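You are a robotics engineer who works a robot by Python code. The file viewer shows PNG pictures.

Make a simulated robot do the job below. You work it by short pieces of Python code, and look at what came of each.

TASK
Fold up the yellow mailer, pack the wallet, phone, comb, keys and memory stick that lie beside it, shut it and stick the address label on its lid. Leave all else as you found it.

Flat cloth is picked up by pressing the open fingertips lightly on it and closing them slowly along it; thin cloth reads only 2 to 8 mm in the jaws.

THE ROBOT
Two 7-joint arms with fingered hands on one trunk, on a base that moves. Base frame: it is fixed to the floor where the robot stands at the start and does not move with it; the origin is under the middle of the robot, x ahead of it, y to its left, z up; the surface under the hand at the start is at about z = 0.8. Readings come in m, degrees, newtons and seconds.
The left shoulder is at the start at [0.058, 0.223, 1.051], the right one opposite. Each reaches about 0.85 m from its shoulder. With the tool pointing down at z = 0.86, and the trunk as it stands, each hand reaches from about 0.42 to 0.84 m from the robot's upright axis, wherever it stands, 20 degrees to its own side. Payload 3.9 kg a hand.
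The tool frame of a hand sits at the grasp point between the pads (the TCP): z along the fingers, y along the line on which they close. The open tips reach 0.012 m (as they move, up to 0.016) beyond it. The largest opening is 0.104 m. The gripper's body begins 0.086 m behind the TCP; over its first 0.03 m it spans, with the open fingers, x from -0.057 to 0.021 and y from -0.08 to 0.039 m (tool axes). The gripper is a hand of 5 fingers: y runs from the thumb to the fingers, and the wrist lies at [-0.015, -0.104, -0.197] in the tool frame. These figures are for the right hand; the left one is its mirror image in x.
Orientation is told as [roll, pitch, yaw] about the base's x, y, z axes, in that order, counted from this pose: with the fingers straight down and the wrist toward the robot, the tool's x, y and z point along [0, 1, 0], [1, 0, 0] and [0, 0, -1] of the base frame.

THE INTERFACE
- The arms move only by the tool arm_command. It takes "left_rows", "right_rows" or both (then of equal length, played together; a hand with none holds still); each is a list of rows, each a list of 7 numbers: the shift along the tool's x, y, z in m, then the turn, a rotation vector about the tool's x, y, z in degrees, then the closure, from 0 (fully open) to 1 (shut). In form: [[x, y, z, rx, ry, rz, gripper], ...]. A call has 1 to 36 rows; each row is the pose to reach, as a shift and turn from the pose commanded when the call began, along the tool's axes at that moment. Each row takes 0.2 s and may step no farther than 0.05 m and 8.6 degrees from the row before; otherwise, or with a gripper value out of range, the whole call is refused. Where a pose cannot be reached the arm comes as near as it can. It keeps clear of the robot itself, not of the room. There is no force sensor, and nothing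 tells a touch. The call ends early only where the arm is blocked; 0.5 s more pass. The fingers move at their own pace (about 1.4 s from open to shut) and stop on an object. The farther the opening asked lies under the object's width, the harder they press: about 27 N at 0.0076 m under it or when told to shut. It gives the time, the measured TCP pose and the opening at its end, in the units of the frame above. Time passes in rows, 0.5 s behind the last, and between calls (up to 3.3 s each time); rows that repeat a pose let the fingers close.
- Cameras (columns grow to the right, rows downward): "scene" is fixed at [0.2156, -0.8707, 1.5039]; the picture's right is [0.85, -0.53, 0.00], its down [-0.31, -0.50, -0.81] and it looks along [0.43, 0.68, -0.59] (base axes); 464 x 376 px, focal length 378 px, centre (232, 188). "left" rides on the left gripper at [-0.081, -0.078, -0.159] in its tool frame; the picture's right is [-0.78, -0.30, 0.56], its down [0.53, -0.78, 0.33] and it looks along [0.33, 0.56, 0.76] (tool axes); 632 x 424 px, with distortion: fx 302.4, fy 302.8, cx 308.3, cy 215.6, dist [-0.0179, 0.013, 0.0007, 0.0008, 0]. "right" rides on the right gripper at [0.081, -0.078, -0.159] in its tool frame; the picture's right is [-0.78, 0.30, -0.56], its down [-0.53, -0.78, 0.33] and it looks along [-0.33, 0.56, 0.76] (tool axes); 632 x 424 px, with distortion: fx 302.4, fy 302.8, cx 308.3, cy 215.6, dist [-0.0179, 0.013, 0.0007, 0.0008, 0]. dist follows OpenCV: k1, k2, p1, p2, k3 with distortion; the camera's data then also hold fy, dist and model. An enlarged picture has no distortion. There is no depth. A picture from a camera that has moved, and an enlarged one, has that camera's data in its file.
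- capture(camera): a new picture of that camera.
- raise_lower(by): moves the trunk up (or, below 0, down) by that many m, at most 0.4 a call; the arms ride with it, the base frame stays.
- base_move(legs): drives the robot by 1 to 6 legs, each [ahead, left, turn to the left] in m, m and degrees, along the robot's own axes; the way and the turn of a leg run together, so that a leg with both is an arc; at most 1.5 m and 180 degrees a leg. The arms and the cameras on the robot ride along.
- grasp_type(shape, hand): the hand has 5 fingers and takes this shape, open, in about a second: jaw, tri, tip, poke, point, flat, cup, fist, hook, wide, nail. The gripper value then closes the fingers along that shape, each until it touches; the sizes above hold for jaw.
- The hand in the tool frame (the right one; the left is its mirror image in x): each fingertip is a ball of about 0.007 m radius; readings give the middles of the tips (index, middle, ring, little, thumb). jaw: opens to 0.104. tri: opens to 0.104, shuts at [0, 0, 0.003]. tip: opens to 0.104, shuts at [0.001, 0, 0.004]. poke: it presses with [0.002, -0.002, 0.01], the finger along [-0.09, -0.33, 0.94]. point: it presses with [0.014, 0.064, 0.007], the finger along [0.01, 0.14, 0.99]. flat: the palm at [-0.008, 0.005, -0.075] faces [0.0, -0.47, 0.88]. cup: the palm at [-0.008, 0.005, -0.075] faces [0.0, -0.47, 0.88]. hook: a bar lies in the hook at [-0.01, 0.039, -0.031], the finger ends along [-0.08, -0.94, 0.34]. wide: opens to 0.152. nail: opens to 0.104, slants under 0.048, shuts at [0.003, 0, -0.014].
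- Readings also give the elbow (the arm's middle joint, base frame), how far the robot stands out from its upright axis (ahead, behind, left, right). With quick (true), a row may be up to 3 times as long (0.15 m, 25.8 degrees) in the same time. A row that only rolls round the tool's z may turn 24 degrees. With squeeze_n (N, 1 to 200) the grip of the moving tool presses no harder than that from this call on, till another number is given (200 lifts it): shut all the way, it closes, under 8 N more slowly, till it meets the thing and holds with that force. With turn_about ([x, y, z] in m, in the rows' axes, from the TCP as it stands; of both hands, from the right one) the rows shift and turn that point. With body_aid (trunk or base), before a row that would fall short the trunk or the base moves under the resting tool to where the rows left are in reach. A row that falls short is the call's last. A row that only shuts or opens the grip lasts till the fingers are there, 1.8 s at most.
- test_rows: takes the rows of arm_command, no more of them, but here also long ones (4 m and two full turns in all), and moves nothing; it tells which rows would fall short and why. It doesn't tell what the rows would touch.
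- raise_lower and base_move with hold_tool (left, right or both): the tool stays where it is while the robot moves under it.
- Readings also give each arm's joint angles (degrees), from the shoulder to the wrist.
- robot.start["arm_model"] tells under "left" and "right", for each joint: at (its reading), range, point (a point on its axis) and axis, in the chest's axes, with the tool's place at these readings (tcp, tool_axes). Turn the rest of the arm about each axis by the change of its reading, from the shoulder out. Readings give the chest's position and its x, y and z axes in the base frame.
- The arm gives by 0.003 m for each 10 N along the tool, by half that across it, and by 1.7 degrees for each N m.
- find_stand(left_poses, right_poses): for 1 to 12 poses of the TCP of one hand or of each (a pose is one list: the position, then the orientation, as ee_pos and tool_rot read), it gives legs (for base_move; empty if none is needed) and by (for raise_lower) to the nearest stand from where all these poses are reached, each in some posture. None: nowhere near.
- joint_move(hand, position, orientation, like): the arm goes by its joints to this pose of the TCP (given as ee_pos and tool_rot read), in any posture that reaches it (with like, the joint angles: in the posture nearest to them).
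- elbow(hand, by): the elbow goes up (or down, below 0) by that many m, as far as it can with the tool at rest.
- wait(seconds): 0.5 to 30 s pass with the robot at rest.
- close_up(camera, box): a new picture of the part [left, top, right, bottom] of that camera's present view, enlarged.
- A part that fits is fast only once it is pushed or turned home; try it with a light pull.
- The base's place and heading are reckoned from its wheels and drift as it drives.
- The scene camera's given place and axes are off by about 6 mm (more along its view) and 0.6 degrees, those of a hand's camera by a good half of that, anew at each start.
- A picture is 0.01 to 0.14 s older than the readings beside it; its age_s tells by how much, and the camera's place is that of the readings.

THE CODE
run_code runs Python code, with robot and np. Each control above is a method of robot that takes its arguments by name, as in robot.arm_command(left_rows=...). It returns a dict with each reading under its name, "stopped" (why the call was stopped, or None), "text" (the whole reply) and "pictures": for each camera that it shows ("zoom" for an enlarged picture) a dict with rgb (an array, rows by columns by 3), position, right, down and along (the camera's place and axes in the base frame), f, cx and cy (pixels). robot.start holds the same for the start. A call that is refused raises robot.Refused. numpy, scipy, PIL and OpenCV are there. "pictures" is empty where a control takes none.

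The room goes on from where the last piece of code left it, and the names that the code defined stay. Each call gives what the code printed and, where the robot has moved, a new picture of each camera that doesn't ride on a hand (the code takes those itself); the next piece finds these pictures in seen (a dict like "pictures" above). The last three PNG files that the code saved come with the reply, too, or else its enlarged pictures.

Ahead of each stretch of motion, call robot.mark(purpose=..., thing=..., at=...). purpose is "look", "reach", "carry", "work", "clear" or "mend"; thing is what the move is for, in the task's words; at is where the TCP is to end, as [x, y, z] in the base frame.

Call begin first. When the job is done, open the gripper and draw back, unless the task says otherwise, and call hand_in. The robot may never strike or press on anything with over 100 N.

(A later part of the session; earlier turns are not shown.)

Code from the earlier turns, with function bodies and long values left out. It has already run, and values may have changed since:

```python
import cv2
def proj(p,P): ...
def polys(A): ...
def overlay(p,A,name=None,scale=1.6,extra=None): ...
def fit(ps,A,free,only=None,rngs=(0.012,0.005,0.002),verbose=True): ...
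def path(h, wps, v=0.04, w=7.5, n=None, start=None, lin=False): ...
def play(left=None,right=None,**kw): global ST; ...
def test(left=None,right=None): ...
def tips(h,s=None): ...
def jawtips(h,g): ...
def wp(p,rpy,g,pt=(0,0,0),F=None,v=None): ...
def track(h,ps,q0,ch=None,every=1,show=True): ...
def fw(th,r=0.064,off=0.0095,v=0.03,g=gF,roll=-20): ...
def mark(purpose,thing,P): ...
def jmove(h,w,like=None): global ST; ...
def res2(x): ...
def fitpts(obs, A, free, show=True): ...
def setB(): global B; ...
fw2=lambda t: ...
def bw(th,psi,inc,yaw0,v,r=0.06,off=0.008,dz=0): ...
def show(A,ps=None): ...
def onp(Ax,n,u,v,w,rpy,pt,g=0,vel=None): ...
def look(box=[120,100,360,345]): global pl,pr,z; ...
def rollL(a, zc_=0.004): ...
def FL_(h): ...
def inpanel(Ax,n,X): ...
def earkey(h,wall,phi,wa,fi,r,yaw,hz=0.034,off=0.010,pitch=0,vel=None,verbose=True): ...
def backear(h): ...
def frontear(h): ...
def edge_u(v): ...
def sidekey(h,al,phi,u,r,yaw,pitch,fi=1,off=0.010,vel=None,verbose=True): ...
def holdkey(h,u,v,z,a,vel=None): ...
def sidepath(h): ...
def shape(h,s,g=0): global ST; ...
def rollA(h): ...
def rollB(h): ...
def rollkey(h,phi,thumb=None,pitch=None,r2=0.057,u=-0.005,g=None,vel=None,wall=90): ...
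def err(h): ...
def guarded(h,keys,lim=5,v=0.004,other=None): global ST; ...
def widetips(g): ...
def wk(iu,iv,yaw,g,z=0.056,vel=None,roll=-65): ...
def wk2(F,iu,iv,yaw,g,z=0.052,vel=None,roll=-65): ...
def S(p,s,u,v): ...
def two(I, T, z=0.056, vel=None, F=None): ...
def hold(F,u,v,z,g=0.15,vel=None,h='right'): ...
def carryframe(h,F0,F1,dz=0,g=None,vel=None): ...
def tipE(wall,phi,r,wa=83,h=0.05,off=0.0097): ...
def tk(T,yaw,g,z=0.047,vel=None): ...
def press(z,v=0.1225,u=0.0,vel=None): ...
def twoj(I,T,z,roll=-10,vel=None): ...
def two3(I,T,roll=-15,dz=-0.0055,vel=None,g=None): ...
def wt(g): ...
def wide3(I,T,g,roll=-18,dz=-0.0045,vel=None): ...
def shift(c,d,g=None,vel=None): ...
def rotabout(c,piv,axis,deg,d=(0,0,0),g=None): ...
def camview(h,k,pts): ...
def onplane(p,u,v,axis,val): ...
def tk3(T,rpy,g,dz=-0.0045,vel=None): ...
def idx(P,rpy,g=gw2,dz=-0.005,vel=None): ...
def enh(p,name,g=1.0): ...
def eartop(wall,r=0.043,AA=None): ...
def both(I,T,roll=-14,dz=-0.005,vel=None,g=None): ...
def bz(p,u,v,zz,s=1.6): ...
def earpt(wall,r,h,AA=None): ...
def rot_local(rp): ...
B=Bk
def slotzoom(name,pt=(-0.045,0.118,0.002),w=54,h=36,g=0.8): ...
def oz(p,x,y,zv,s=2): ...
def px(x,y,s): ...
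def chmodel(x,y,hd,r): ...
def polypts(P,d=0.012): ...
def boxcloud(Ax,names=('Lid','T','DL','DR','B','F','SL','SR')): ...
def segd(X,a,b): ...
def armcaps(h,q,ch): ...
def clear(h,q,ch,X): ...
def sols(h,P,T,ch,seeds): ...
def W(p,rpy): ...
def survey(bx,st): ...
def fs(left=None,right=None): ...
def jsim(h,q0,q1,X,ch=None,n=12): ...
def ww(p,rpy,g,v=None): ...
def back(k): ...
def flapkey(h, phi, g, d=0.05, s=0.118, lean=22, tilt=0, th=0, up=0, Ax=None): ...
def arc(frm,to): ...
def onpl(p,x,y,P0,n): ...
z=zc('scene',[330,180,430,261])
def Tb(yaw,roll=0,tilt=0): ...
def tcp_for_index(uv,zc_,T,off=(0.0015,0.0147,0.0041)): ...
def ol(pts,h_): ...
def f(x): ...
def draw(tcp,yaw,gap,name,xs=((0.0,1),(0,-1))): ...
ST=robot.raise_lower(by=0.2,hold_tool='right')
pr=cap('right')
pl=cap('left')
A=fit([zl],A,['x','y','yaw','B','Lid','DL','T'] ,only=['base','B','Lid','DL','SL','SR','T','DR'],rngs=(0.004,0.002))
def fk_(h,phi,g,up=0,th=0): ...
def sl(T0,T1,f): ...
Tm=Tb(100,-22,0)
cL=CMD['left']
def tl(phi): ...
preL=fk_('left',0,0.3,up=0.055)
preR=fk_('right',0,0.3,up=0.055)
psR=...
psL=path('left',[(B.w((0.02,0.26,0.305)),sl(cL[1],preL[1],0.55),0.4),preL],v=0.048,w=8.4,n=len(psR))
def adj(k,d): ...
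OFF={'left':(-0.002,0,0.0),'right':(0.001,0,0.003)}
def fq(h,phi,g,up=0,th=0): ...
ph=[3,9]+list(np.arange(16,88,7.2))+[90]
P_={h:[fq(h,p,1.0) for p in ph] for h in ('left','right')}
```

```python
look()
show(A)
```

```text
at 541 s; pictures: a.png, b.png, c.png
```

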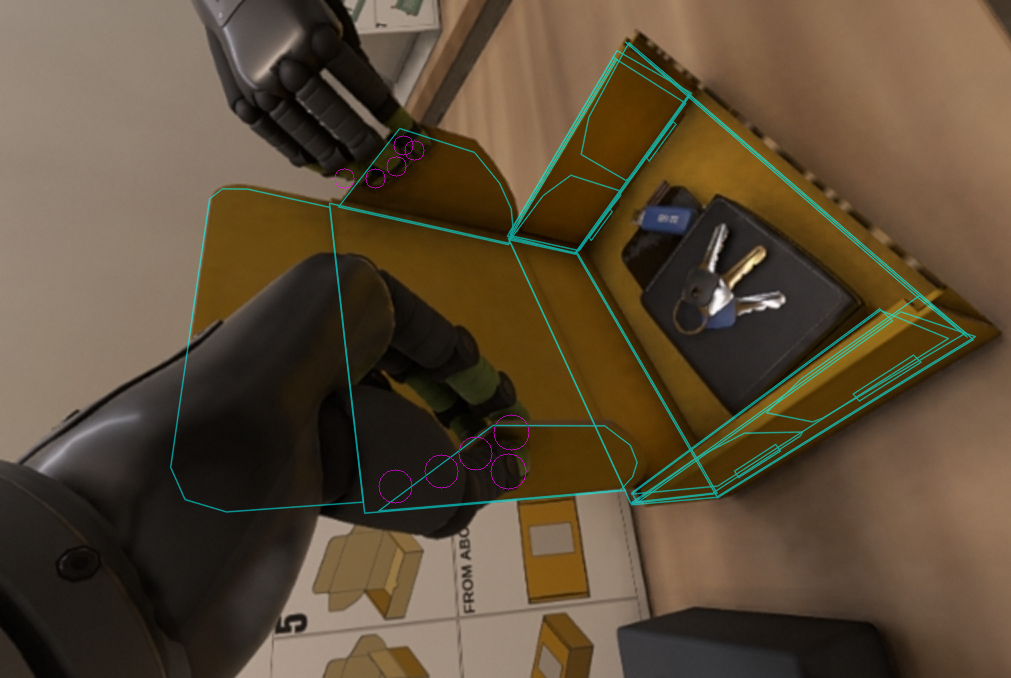

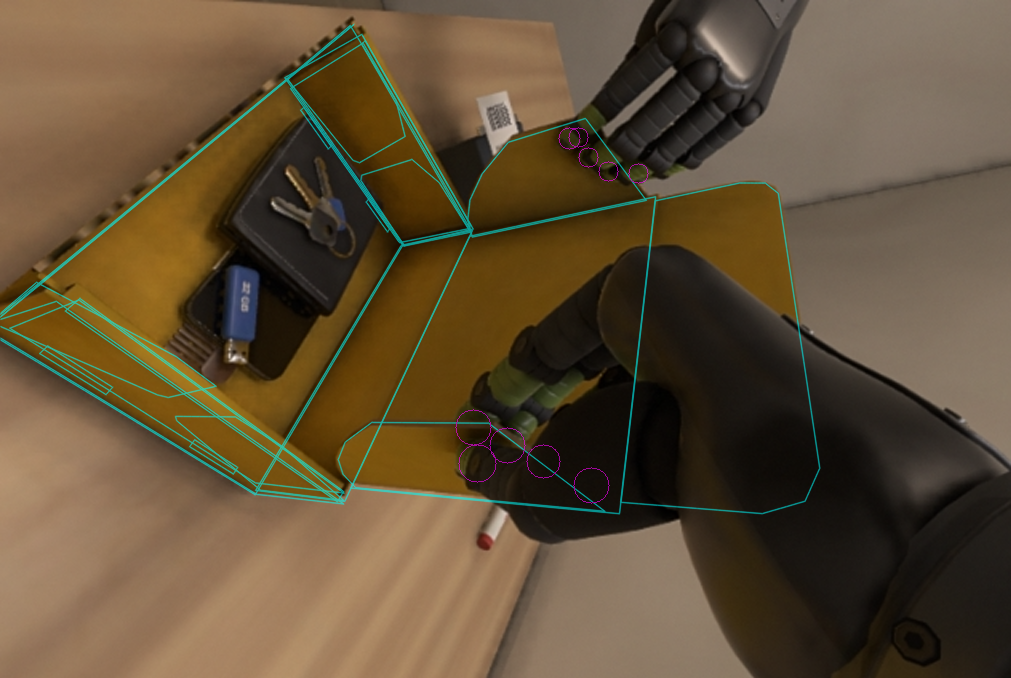

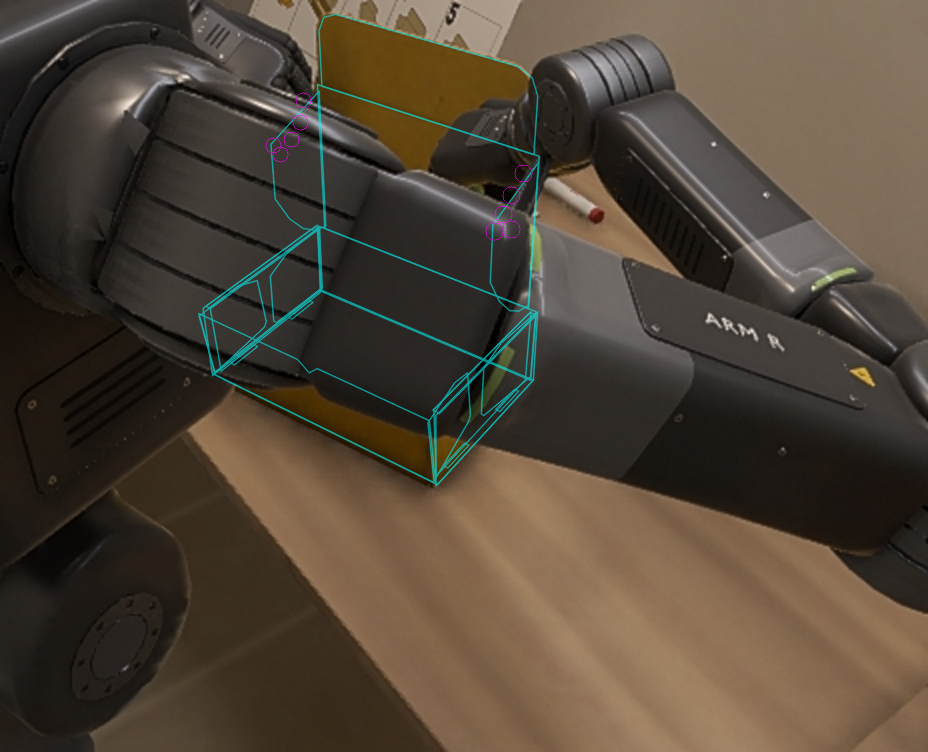

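```python
A1=fit([pl,pr],A,['x','y','yaw','F','B','Lid','DL','DR'])
phis=[96.5,103,109,115,121]
L=[fq('left',p,1.0) for p in phis]; R_=[fq('right',p,1.0) for p in phis]
for h,ps in (('left',L),('right',R_)):
    print(h,[np.round(B.b(p[0]),3).tolist() for p in ps])
print(test(L,R_))
```

```text
{'x': 0.6003, 'y': -0.1644, 'yaw': 23.1569, 'F': 85.4989, 'B': 88.8514, 'Lid': -1.2452, 'DL': 88.6427, 'DR': 82.8797} n 137 med mm 1.08
left [[0.03, 0.109, 0.192], [0.031, 0.103, 0.192], [0.032, 0.098, 0.192], [0.034, 0.092, 0.192], [0.037, 0.087, 0.192]]
right [[0.03, -0.109, 0.195], [0.031, -0.103, 0.195], [0.032, -0.098, 0.195], [0.034, -0.092, 0.195], [0.037, -0.087, 0.195]]
5 rows: every row is in reach
left fingertips at the last pose, as now bent (base frame): [[0.603, -0.073, 0.99], [0.612, -0.061, 0.999], [0.62, -0.049, 1.009], [0.623, -0.041, 1.026], [0.596, -0.061, 0.992]]
right fingertips at the last pose, as now bent (base frame): [[0.668, -0.222, 0.99], [0.682, -0.223, 0.999], [0.696, -0.224, 1.008], [0.704, -0.231, 1.027], [0.672, -0.235, 0.994]]
None
at 541 s; pictures: scene
```

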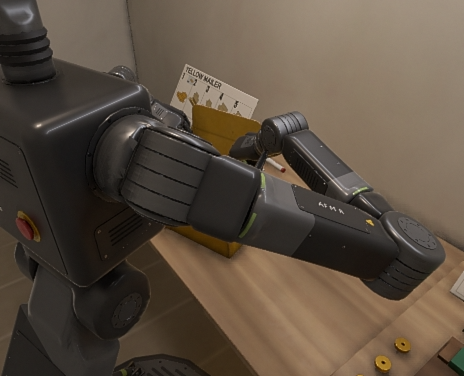

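```python
mark('work','dust flaps of the yellow mailer',R_[-1][0])
r=play(L,R_)
look(); A['DL']=A['DR']=121; show(A)
```

```text
["left joints allow a turn about the tool's z of: [250.0, -130.0]", "right joints allow a turn about the tool's z of: [110.0, -240.0]"]
t 543.4
left box [0.0347 0.0879 0.194 ] rpy [ 26.7  -6.3 -62.4] err mm [-2.1  0.6  2.4] deg 0.5 gap 0.0 q [ 35.  47. -49. 134.  32. -68.   0.]
right box [ 0.0359 -0.0851  0.1927] rpy [-27.6  -6.6  62.9] err mm [-0.9  2.2 -1.9] deg 0.6 gap 0.0002 q [ 44.  37. -60. 130.  28. -70.   4.]
at 543 s; pictures: scene, a.png, b.png, c.png
```

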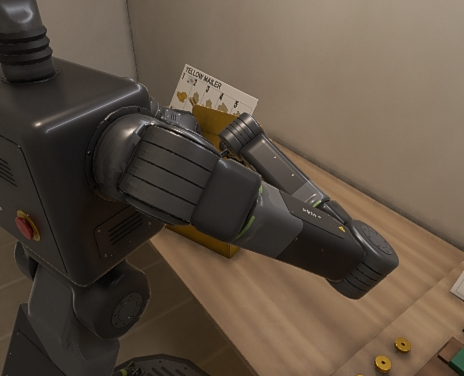

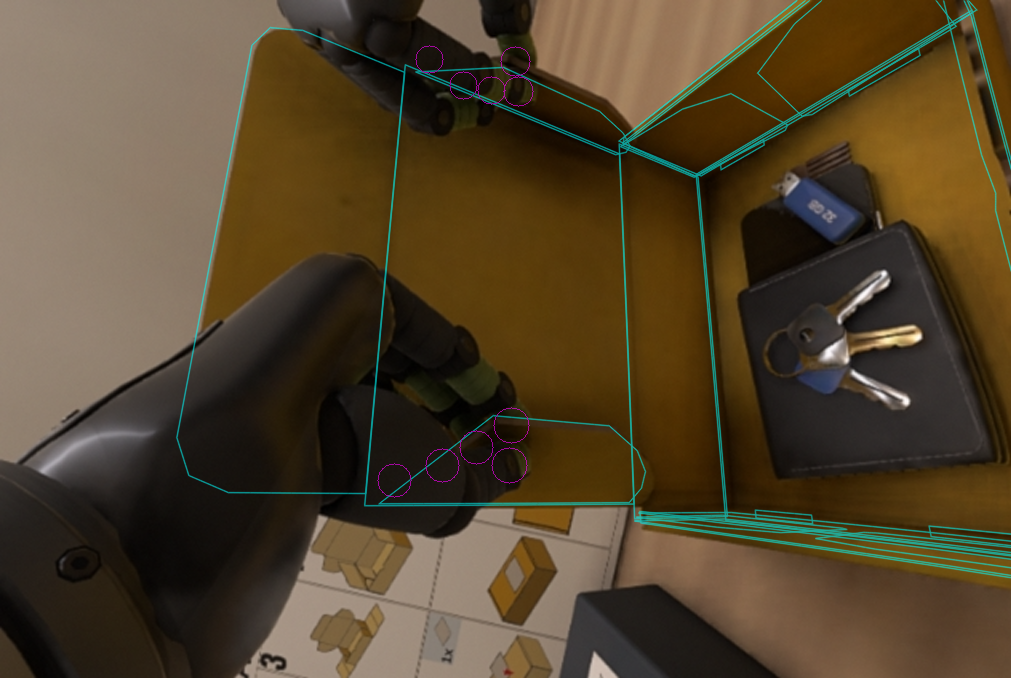

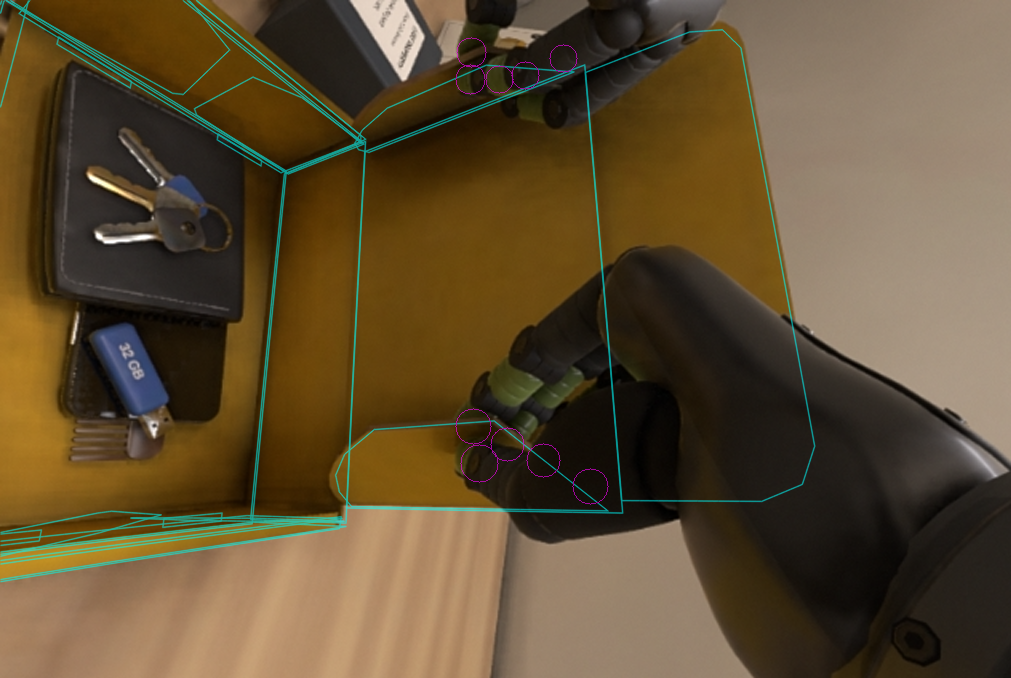

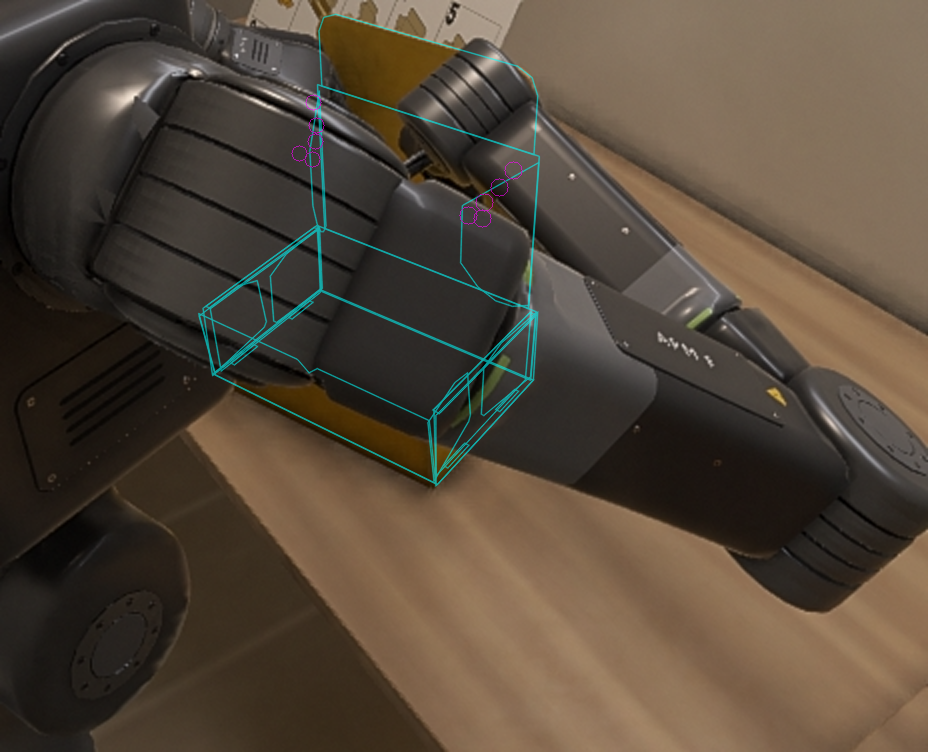

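```python
A2=fit([pl,pr],dict(A1,DL=118,DR=118),['x','y','yaw','F','B','Lid','DL','DR'])
show(A2)
for h in ('left','right'):
    print(h,np.round([B.b(t) for t in tips(h)],4))
```

```text
{'x': 0.5931, 'y': -0.1674, 'yaw': 24.3605, 'F': 88.0851, 'B': 85.3954, 'Lid': -0.9651, 'DL': 118.3065, 'DR': 117.0508} n 131 med mm 0.51
left [[0.032  0.081  0.189 ]
 [0.0464 0.0892 0.1969]
 [0.058  0.097  0.2061]
 [0.0638 0.1035 0.2244]
 [0.0317 0.0961 0.1899]]
right [[ 0.0351 -0.079   0.1867]
 [ 0.0479 -0.0858  0.1949]
 [ 0.059  -0.0926  0.2055]
 [ 0.0628 -0.1028  0.2233]
 [ 0.0331 -0.0933  0.1902]]
at 543 s; pictures: a.png, b.png, c.png
```

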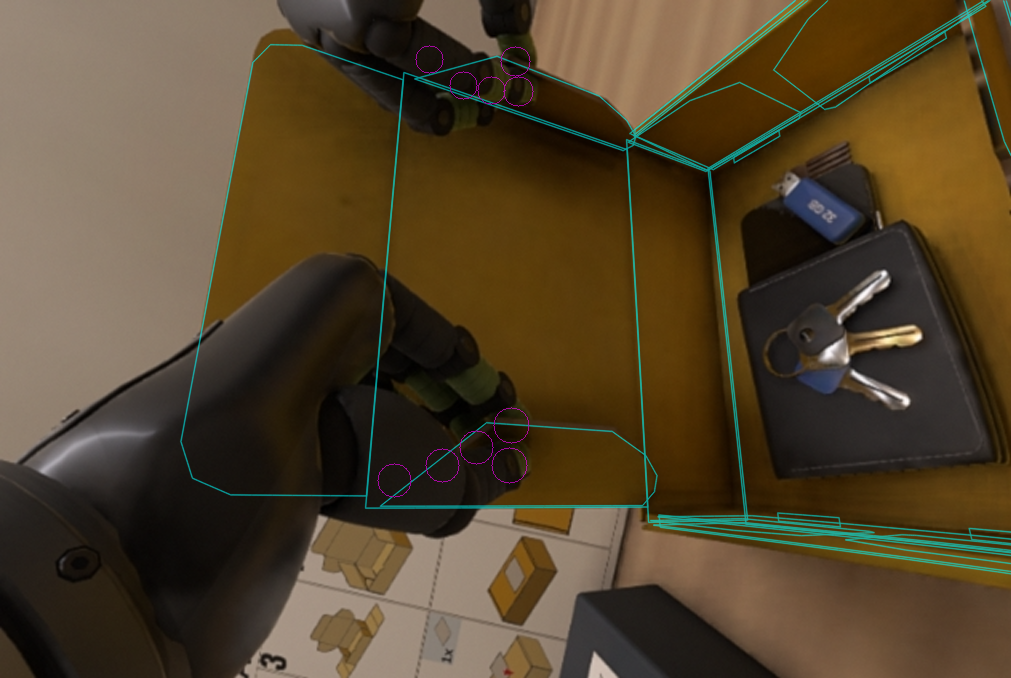

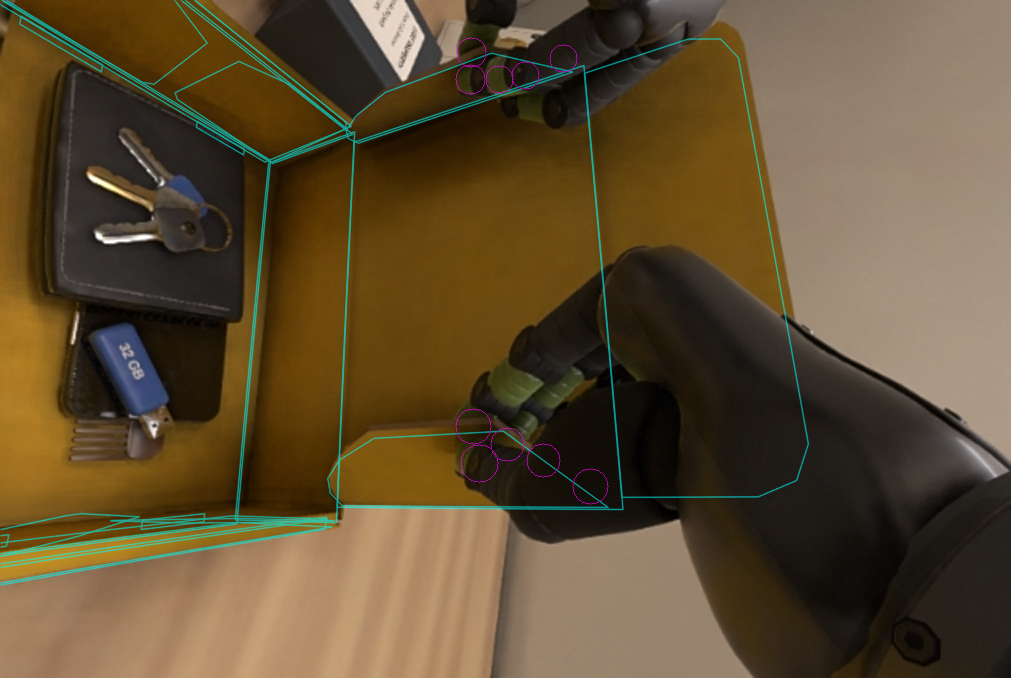

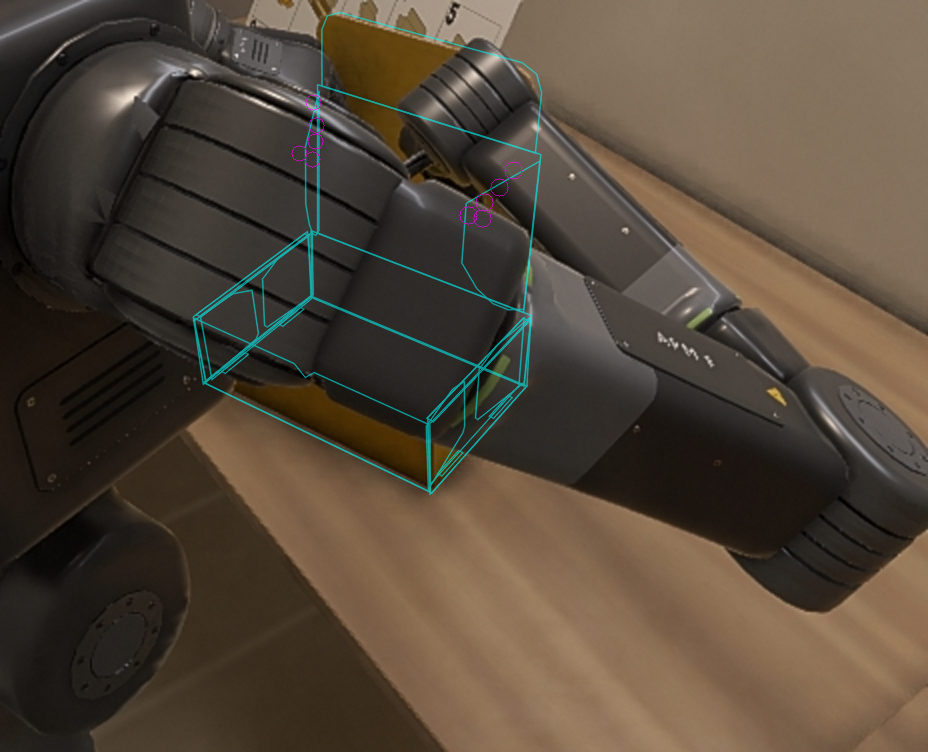

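```python
A3=fit([pl,pr],A2,['x','y','z','yaw','pitch','F','B','Lid','DL','DR','T'])
A3=fit([pl,pr],A3,['x','y','z','yaw','pitch','F','B','Lid','DL','DR','T'],rngs=(0.005,0.002))
show(A3)
```

```text
{'x': 0.5892, 'y': -0.1712, 'z': 0.8082, 'yaw': 23.7712, 'pitch': 0.5213, 'F': 90.8772, 'B': 84.1697, 'Lid': -0.6026, 'DL': 116.6203, 'DR': 119.9922, 'T': -9.4077} n 149 med mm 0.52
{'x': 0.588, 'y': -0.1722, 'z': 0.809, 'yaw': 23.8177, 'pitch': 0.9195, 'F': 91.3942, 'B': 83.2379, 'Lid': 0.774, 'DL': 116.1888, 'DR': 120.0084, 'T': -9.5389} n 162 med mm 0.45
at 543 s; pictures: a.png, b.png, c.png
```

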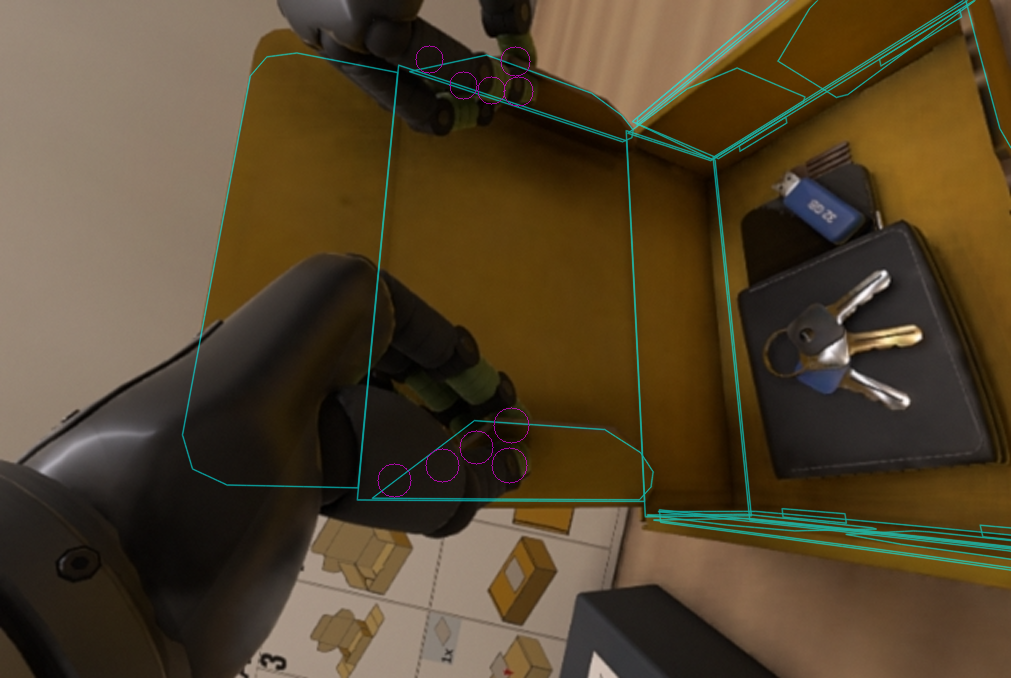

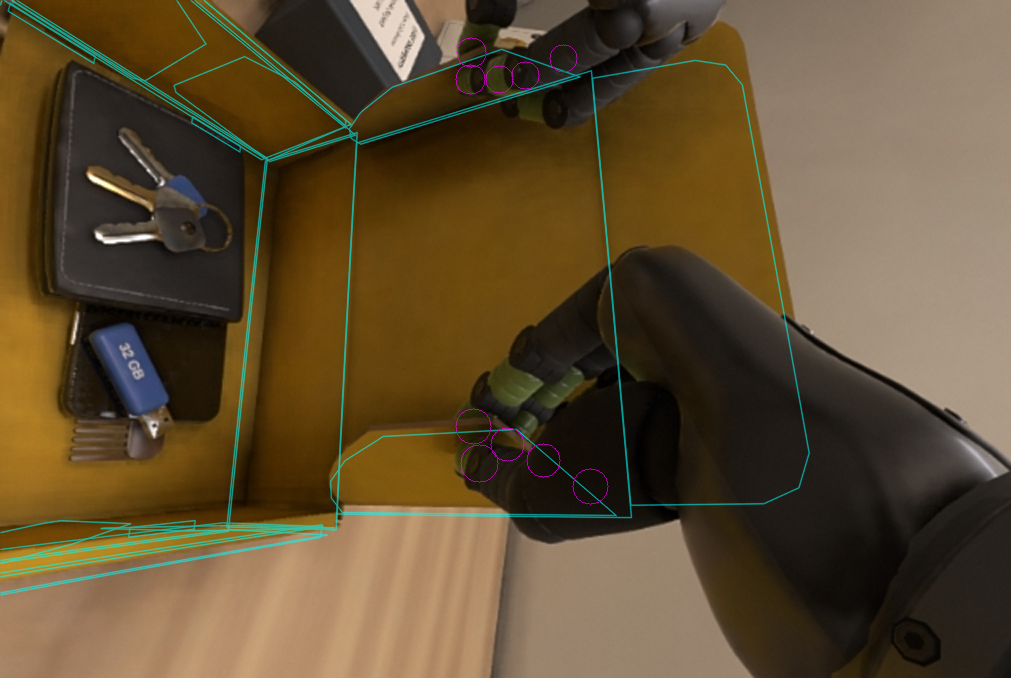

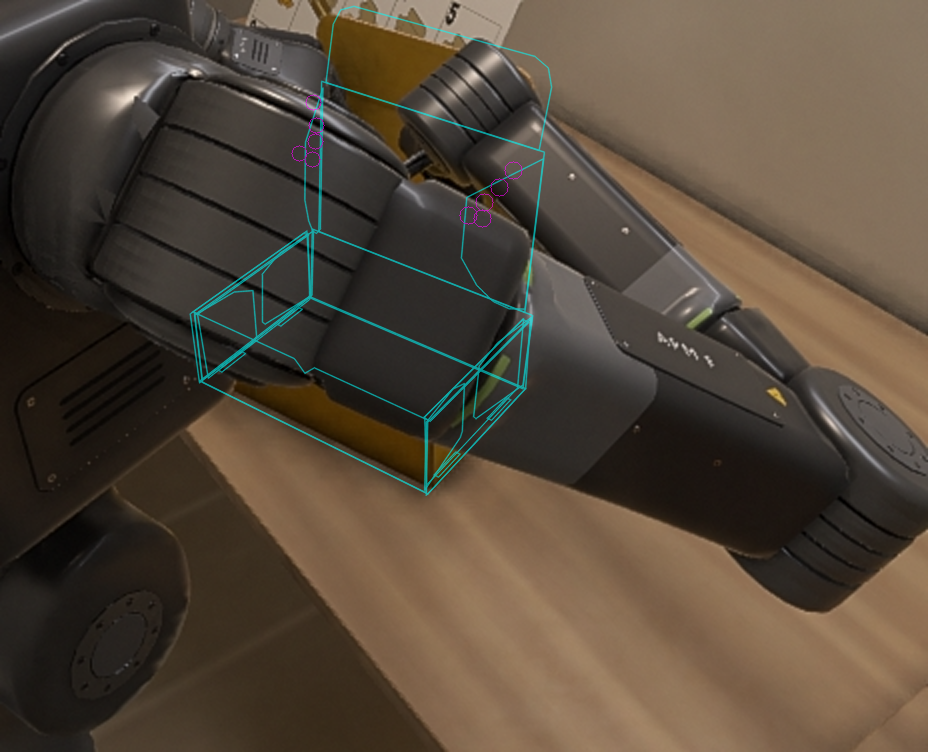

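```python
A['DL']=A['DR']=90
phis=[125,118,111,104,97,91]
L=[fq('left',p,1.0) for p in phis]; R_=[fq('right',p,1.0) for p in phis]
L+=[fq('left',90,0.72)]; R_+=[fq('right',90,0.72)]
test(L,R_)
r=play(L,R_)
look(); show(A)
```

```text
7 rows: every row is in reach
left fingertips at the last pose, as now bent (base frame): [[0.582, -0.05, 0.99], [0.596, -0.044, 0.999], [0.608, -0.038, 1.008], [0.616, -0.033, 1.026], [0.582, -0.036, 0.993]]
right fingertips at the last pose, as now bent (base frame): [[0.671, -0.253, 0.99], [0.683, -0.246, 0.999], [0.696, -0.24, 1.008], [0.705, -0.243, 1.027], [0.68, -0.262, 0.994]]
["left joints allow a turn about the tool's z of: [230.0, -160.0]", "right joints allow a turn about the tool's z of: [150.0, -230.0]"]
t 545.3
left box [0.0291 0.1157 0.1934] rpy [ 26.4  -2.8 -91.5] err mm [-0.5  0.5  1.6] deg 0.4 gap 0.0035 q [ 42.  60. -51. 126.  73. -53. -43.]
right box [ 0.0293 -0.1138  0.1924] rpy [-26.7  -2.3  91.6] err mm [-0.3  1.4 -2.4] deg 0.5 gap 0.0019 q [ 52.  50. -62. 123.  67. -54. -36.]
at 546 s; pictures: scene, a.png, b.png, c.png
```

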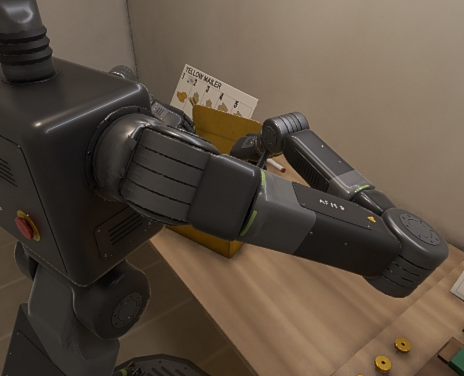

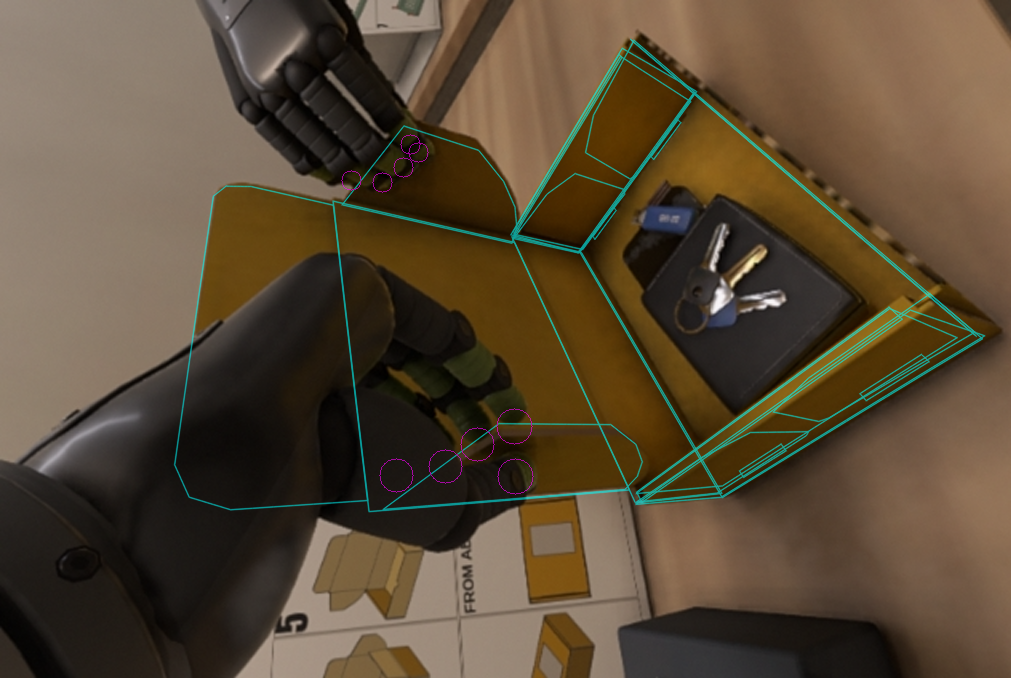

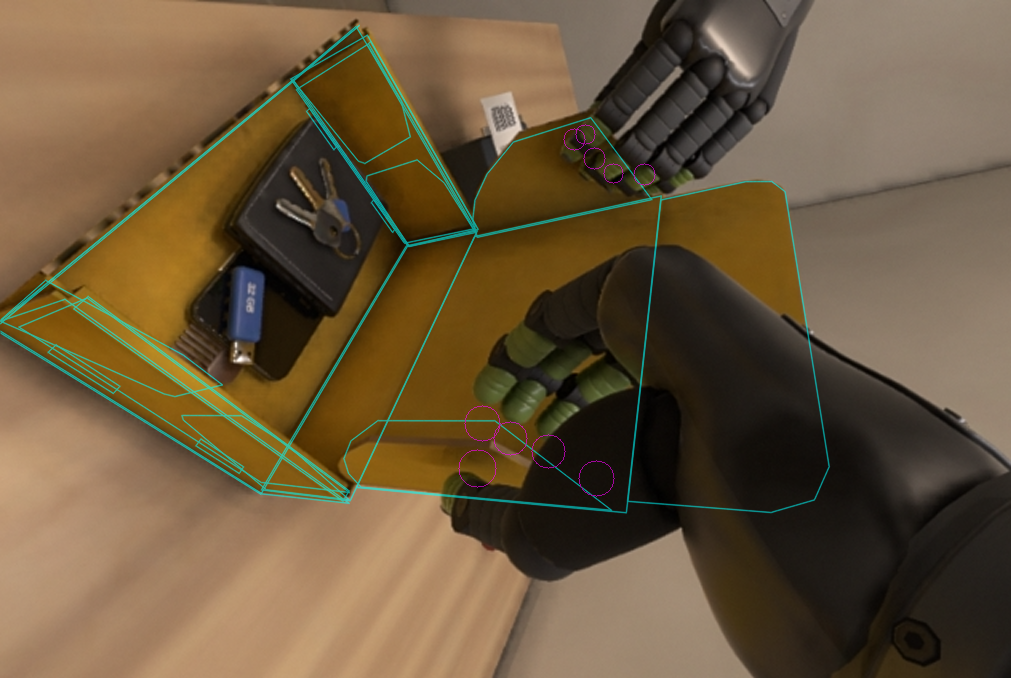

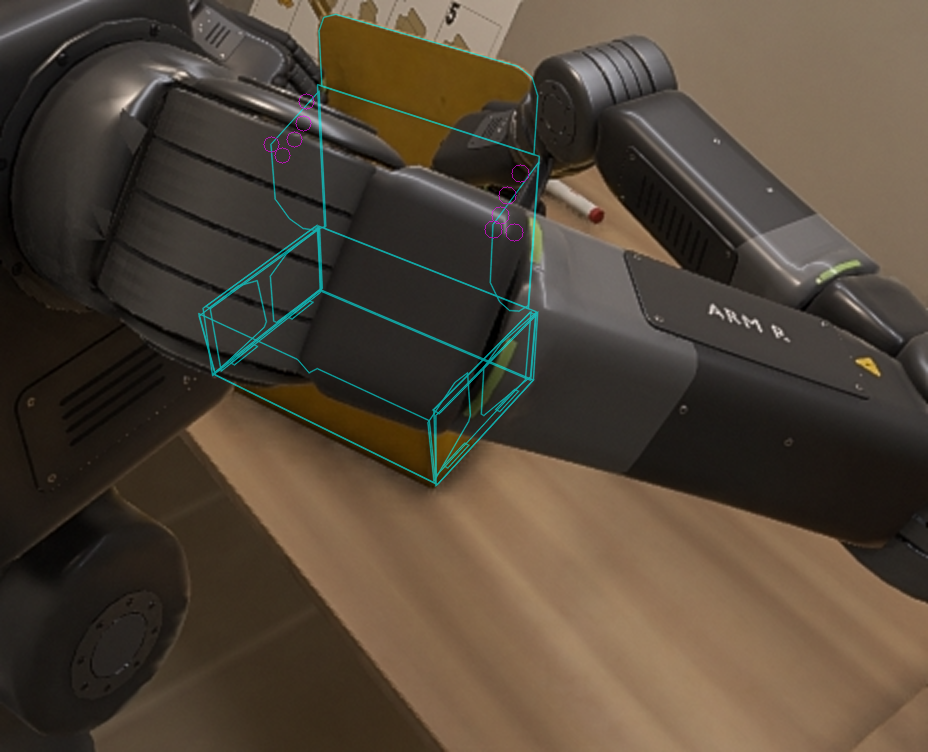

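```python
look()
def ovl(p,As,name,box,scale=4,g=0.6):
    im=(255*(p['rgb']/255.)**g).astype(np.uint8)
    im=cv2.resize(im,None,fx=scale,fy=scale,interpolation=cv2.INTER_CUBIC)
    for (Ax,ns,col) in As:
        P=polys(Ax)
        for n in ns:
            X=np.array(P[n]); X=np.concatenate([np.linspace(X[i],X[(i+1)%len(X)],8) for i in range(len(X))])
            q=((proj(p,X)+0.5)*scale-0.5).astype(np.int32); cv2.polylines(im,[q],True,col,1,cv2.LINE_AA)
    im=im[int(box[1]*scale):int(box[3]*scale),int(box[0]*scale):int(box[2]*scale)]
    from PIL import Image; Image.fromarray(im).save(name)
import cv2
ovl(pr,[(dict(A,DR=90),['DR','Lid'],(0,255,255)),(dict(A,DR=80),['DR'],(255,0,255))],'a.png',[180,200,420,360])
ovl(pl,[(dict(A,DL=90),['DL','Lid'],(0,255,255)),(dict(A,DL=80),['DL'],(255,0,255))],'b.png',[210,200,450,360])
```

```text
at 546 s; pictures: a.png, b.png
```

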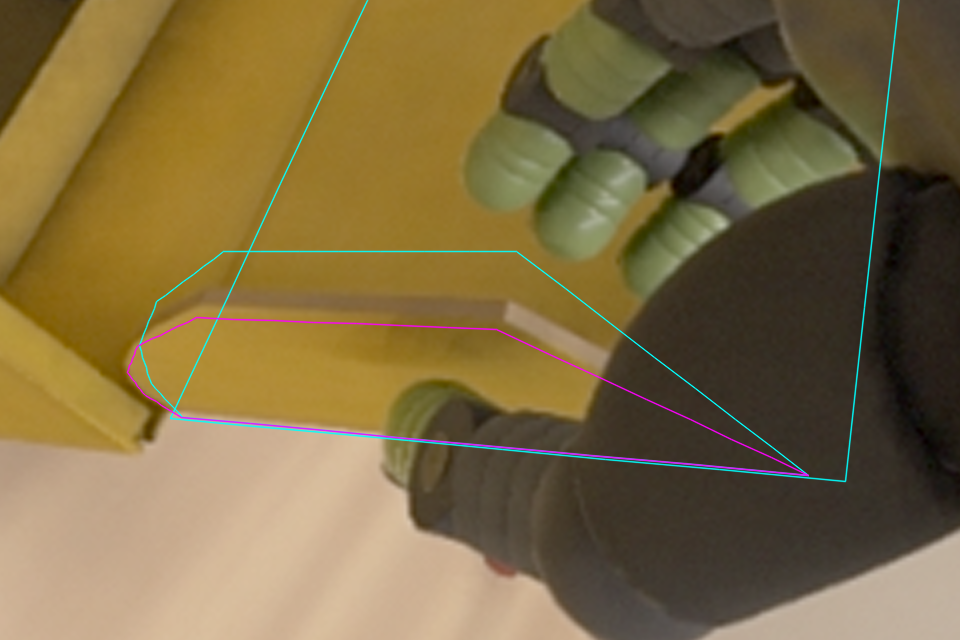

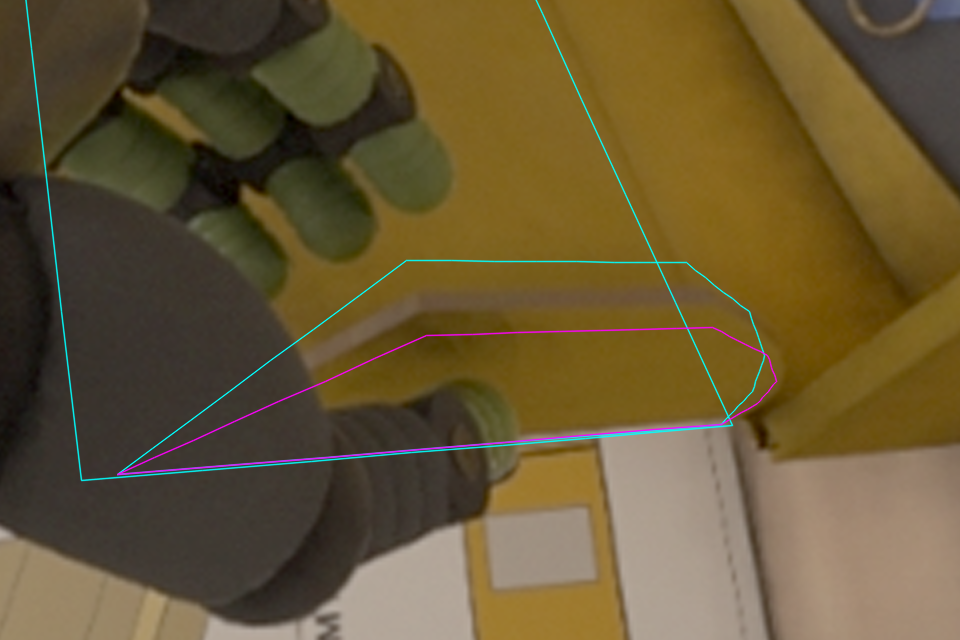

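```python
def fq2(h,phi,g,k=0.75):
    a=fq(h,phi,g); b=fq(h,90+(phi-90)*k,g)
    P=a[0]+a[1]@np.array([0,0,0.003])-b[1]@np.array([0,0,0.003])
    return (P,b[1],g)
LL={}
for h,top in (('left',131.5),('right',134)):
    ph=list(np.linspace(90,top,6)[1:])+list(np.linspace(top,90,6)[1:])
    LL[h]=[fq2(h,p,1.0) for p in ph]
    print(h,np.round([B.b(LL[h][4][0]+LL[h][4][1]@t) for t in jawtips(h,1.0)],3))
test(LL['left'],LL['right'])
print(ST['text'])
```

```text
left [[0.043 0.071 0.186]
 [0.056 0.079 0.194]
 [0.067 0.085 0.205]
 [0.074 0.088 0.222]
 [0.04  0.087 0.188]]
right [[ 0.045 -0.069  0.189]
 [ 0.058 -0.077  0.197]
 [ 0.068 -0.084  0.208]
 [ 0.075 -0.088  0.225]
 [ 0.042 -0.085  0.191]]
10 rows: every row is in reach
left fingertips at the last pose, as now bent (base frame): [[0.589, -0.065, 0.991], [0.603, -0.059, 0.999], [0.615, -0.053, 1.01], [0.623, -0.051, 1.027], [0.577, -0.023, 0.993]]
right fingertips at the last pose, as now bent (base frame): [[0.665, -0.237, 0.992], [0.677, -0.232, 0.998], [0.689, -0.226, 1.01], [0.698, -0.224, 1.028], [0.687, -0.275, 0.993]]
t: 545.3
left_ee_pos: [0.5845, -0.0447, 0.997]
left_tool_rot: [26.4, -2.8, -67.9]
left_finger_gap: 0.0035
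left_shape: jaw
left_fingertips: [[-0.007, 0.0063, 0.0031], [0.0114, 0.0078, 0.0026], [0.0288, 0.0063, 0.0017], [0.043, 0.0068, -0.0127], [0.0, -0.0119, 0.0032]]
left_joint angles: [41.9, 59.7, -50.6, 125.5, 73.4, -52.6, -43.2]
left_elbow: [0.2152, 0.1855, 1.1376]
right_ee_pos: [0.6765, -0.2549, 0.996]
right_tool_rot: [-26.7, -2.3, 115.2]
right_finger_gap: 0.0019
right_shape: jaw
right_fingertips: [[0.0039, 0.0062, 0.0035], [-0.0103, 0.0073, 0.0041], [-0.0274, 0.0095, 0.0005], [-0.0432, 0.0035, -0.0128], [0.0002, -0.011, 0.003]]
right_joint angles: [51.9, 49.8, -62.0, 123.0, 67.1, -53.6, -36.3]
right_elbow: [0.6215, -0.6894, 1.1312]
left joints allow a turn about the tool's z of: [230.0, -160.0]
right joints allow a turn about the tool's z of: [150.0, -230.0]
trunk travel left (down, up): [-0.374, 0.018]
robot x, y, heading: [0.2699, -0.3259, 21.7]
stands out: [0.446, 0.315, 0.574, 0.535]
chest position: [0.2434, -0.3402, 1.26]
chest axes: [[0.9284, 0.3715, -0.0023], [-0.3715, 0.9284, -0.0002], [0.0021, 0.0011, 1.0]]
at 546 s; pictures: scene
```

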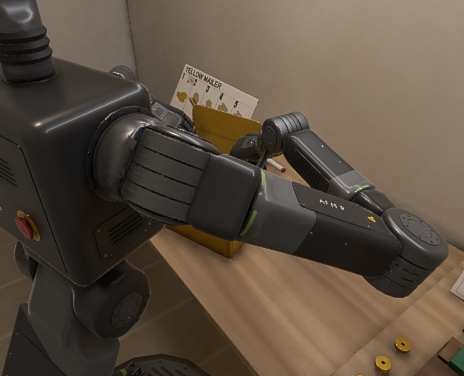

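```python
mark('work','dust flaps of the yellow mailer',LL['right'][4][0])
r=play([fq('left',90,1.0)]+LL['left'],[fq('right',90,1.0)]+LL['right'])
r=play([fq('left',90,0.7)],[fq('right',90,0.7)],squeeze_n=200)
look()
ovl(pr,[(dict(A,DR=90),['DR','Lid'],(0,255,255)),(dict(A,DR=80),['DR'],(255,0,255))],'a.png',[180,200,420,360])
ovl(pl,[(dict(A,DL=90),['DL','Lid'],(0,255,255)),(dict(A,DL=80),['DL'],(255,0,255))],'b.png',[210,200,450,360])
overlay(z,A,'c.png',2)
```

```text
["left joints allow a turn about the tool's z of: [230.0, -160.0]", "right joints allow a turn about the tool's z of: [150.0, -230.0]"]
t 549.7
left box [0.0287 0.1156 0.1939] rpy [ 26.4  -2.7 -91.9] err mm [-0.9  0.4  2.1] deg 0.6 gap 0.0 q [ 44.  60. -53. 126.  74. -51. -43.]
right box [ 0.0294 -0.1138  0.1911] rpy [-26.9  -2.3  91.7] err mm [-0.2  1.4 -3.7] deg 0.6 gap 0.0019 q [ 52.  50. -63. 123.  67. -53. -36.]
["left joints allow a turn about the tool's z of: [230.0, -160.0]", "right joints allow a turn about the tool's z of: [150.0, -230.0]"]
t 551.2
left box [0.0301 0.1145 0.1911] rpy [ 26.5  -2.7 -91.5] err mm [ 0.5 -0.7 -0.7] deg 0.3 gap 0.0318 q [ 44.  60. -53. 125.  73. -51. -43.]
right box [ 0.0299 -0.1161  0.192 ] rpy [-26.8  -2.2  91.4] err mm [ 0.3 -0.9 -2.8] deg 0.5 gap 0.0282 q [ 52.  50. -63. 123.  67. -53. -36.]
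at 551 s; pictures: scene, a.png, b.png, c.png
```

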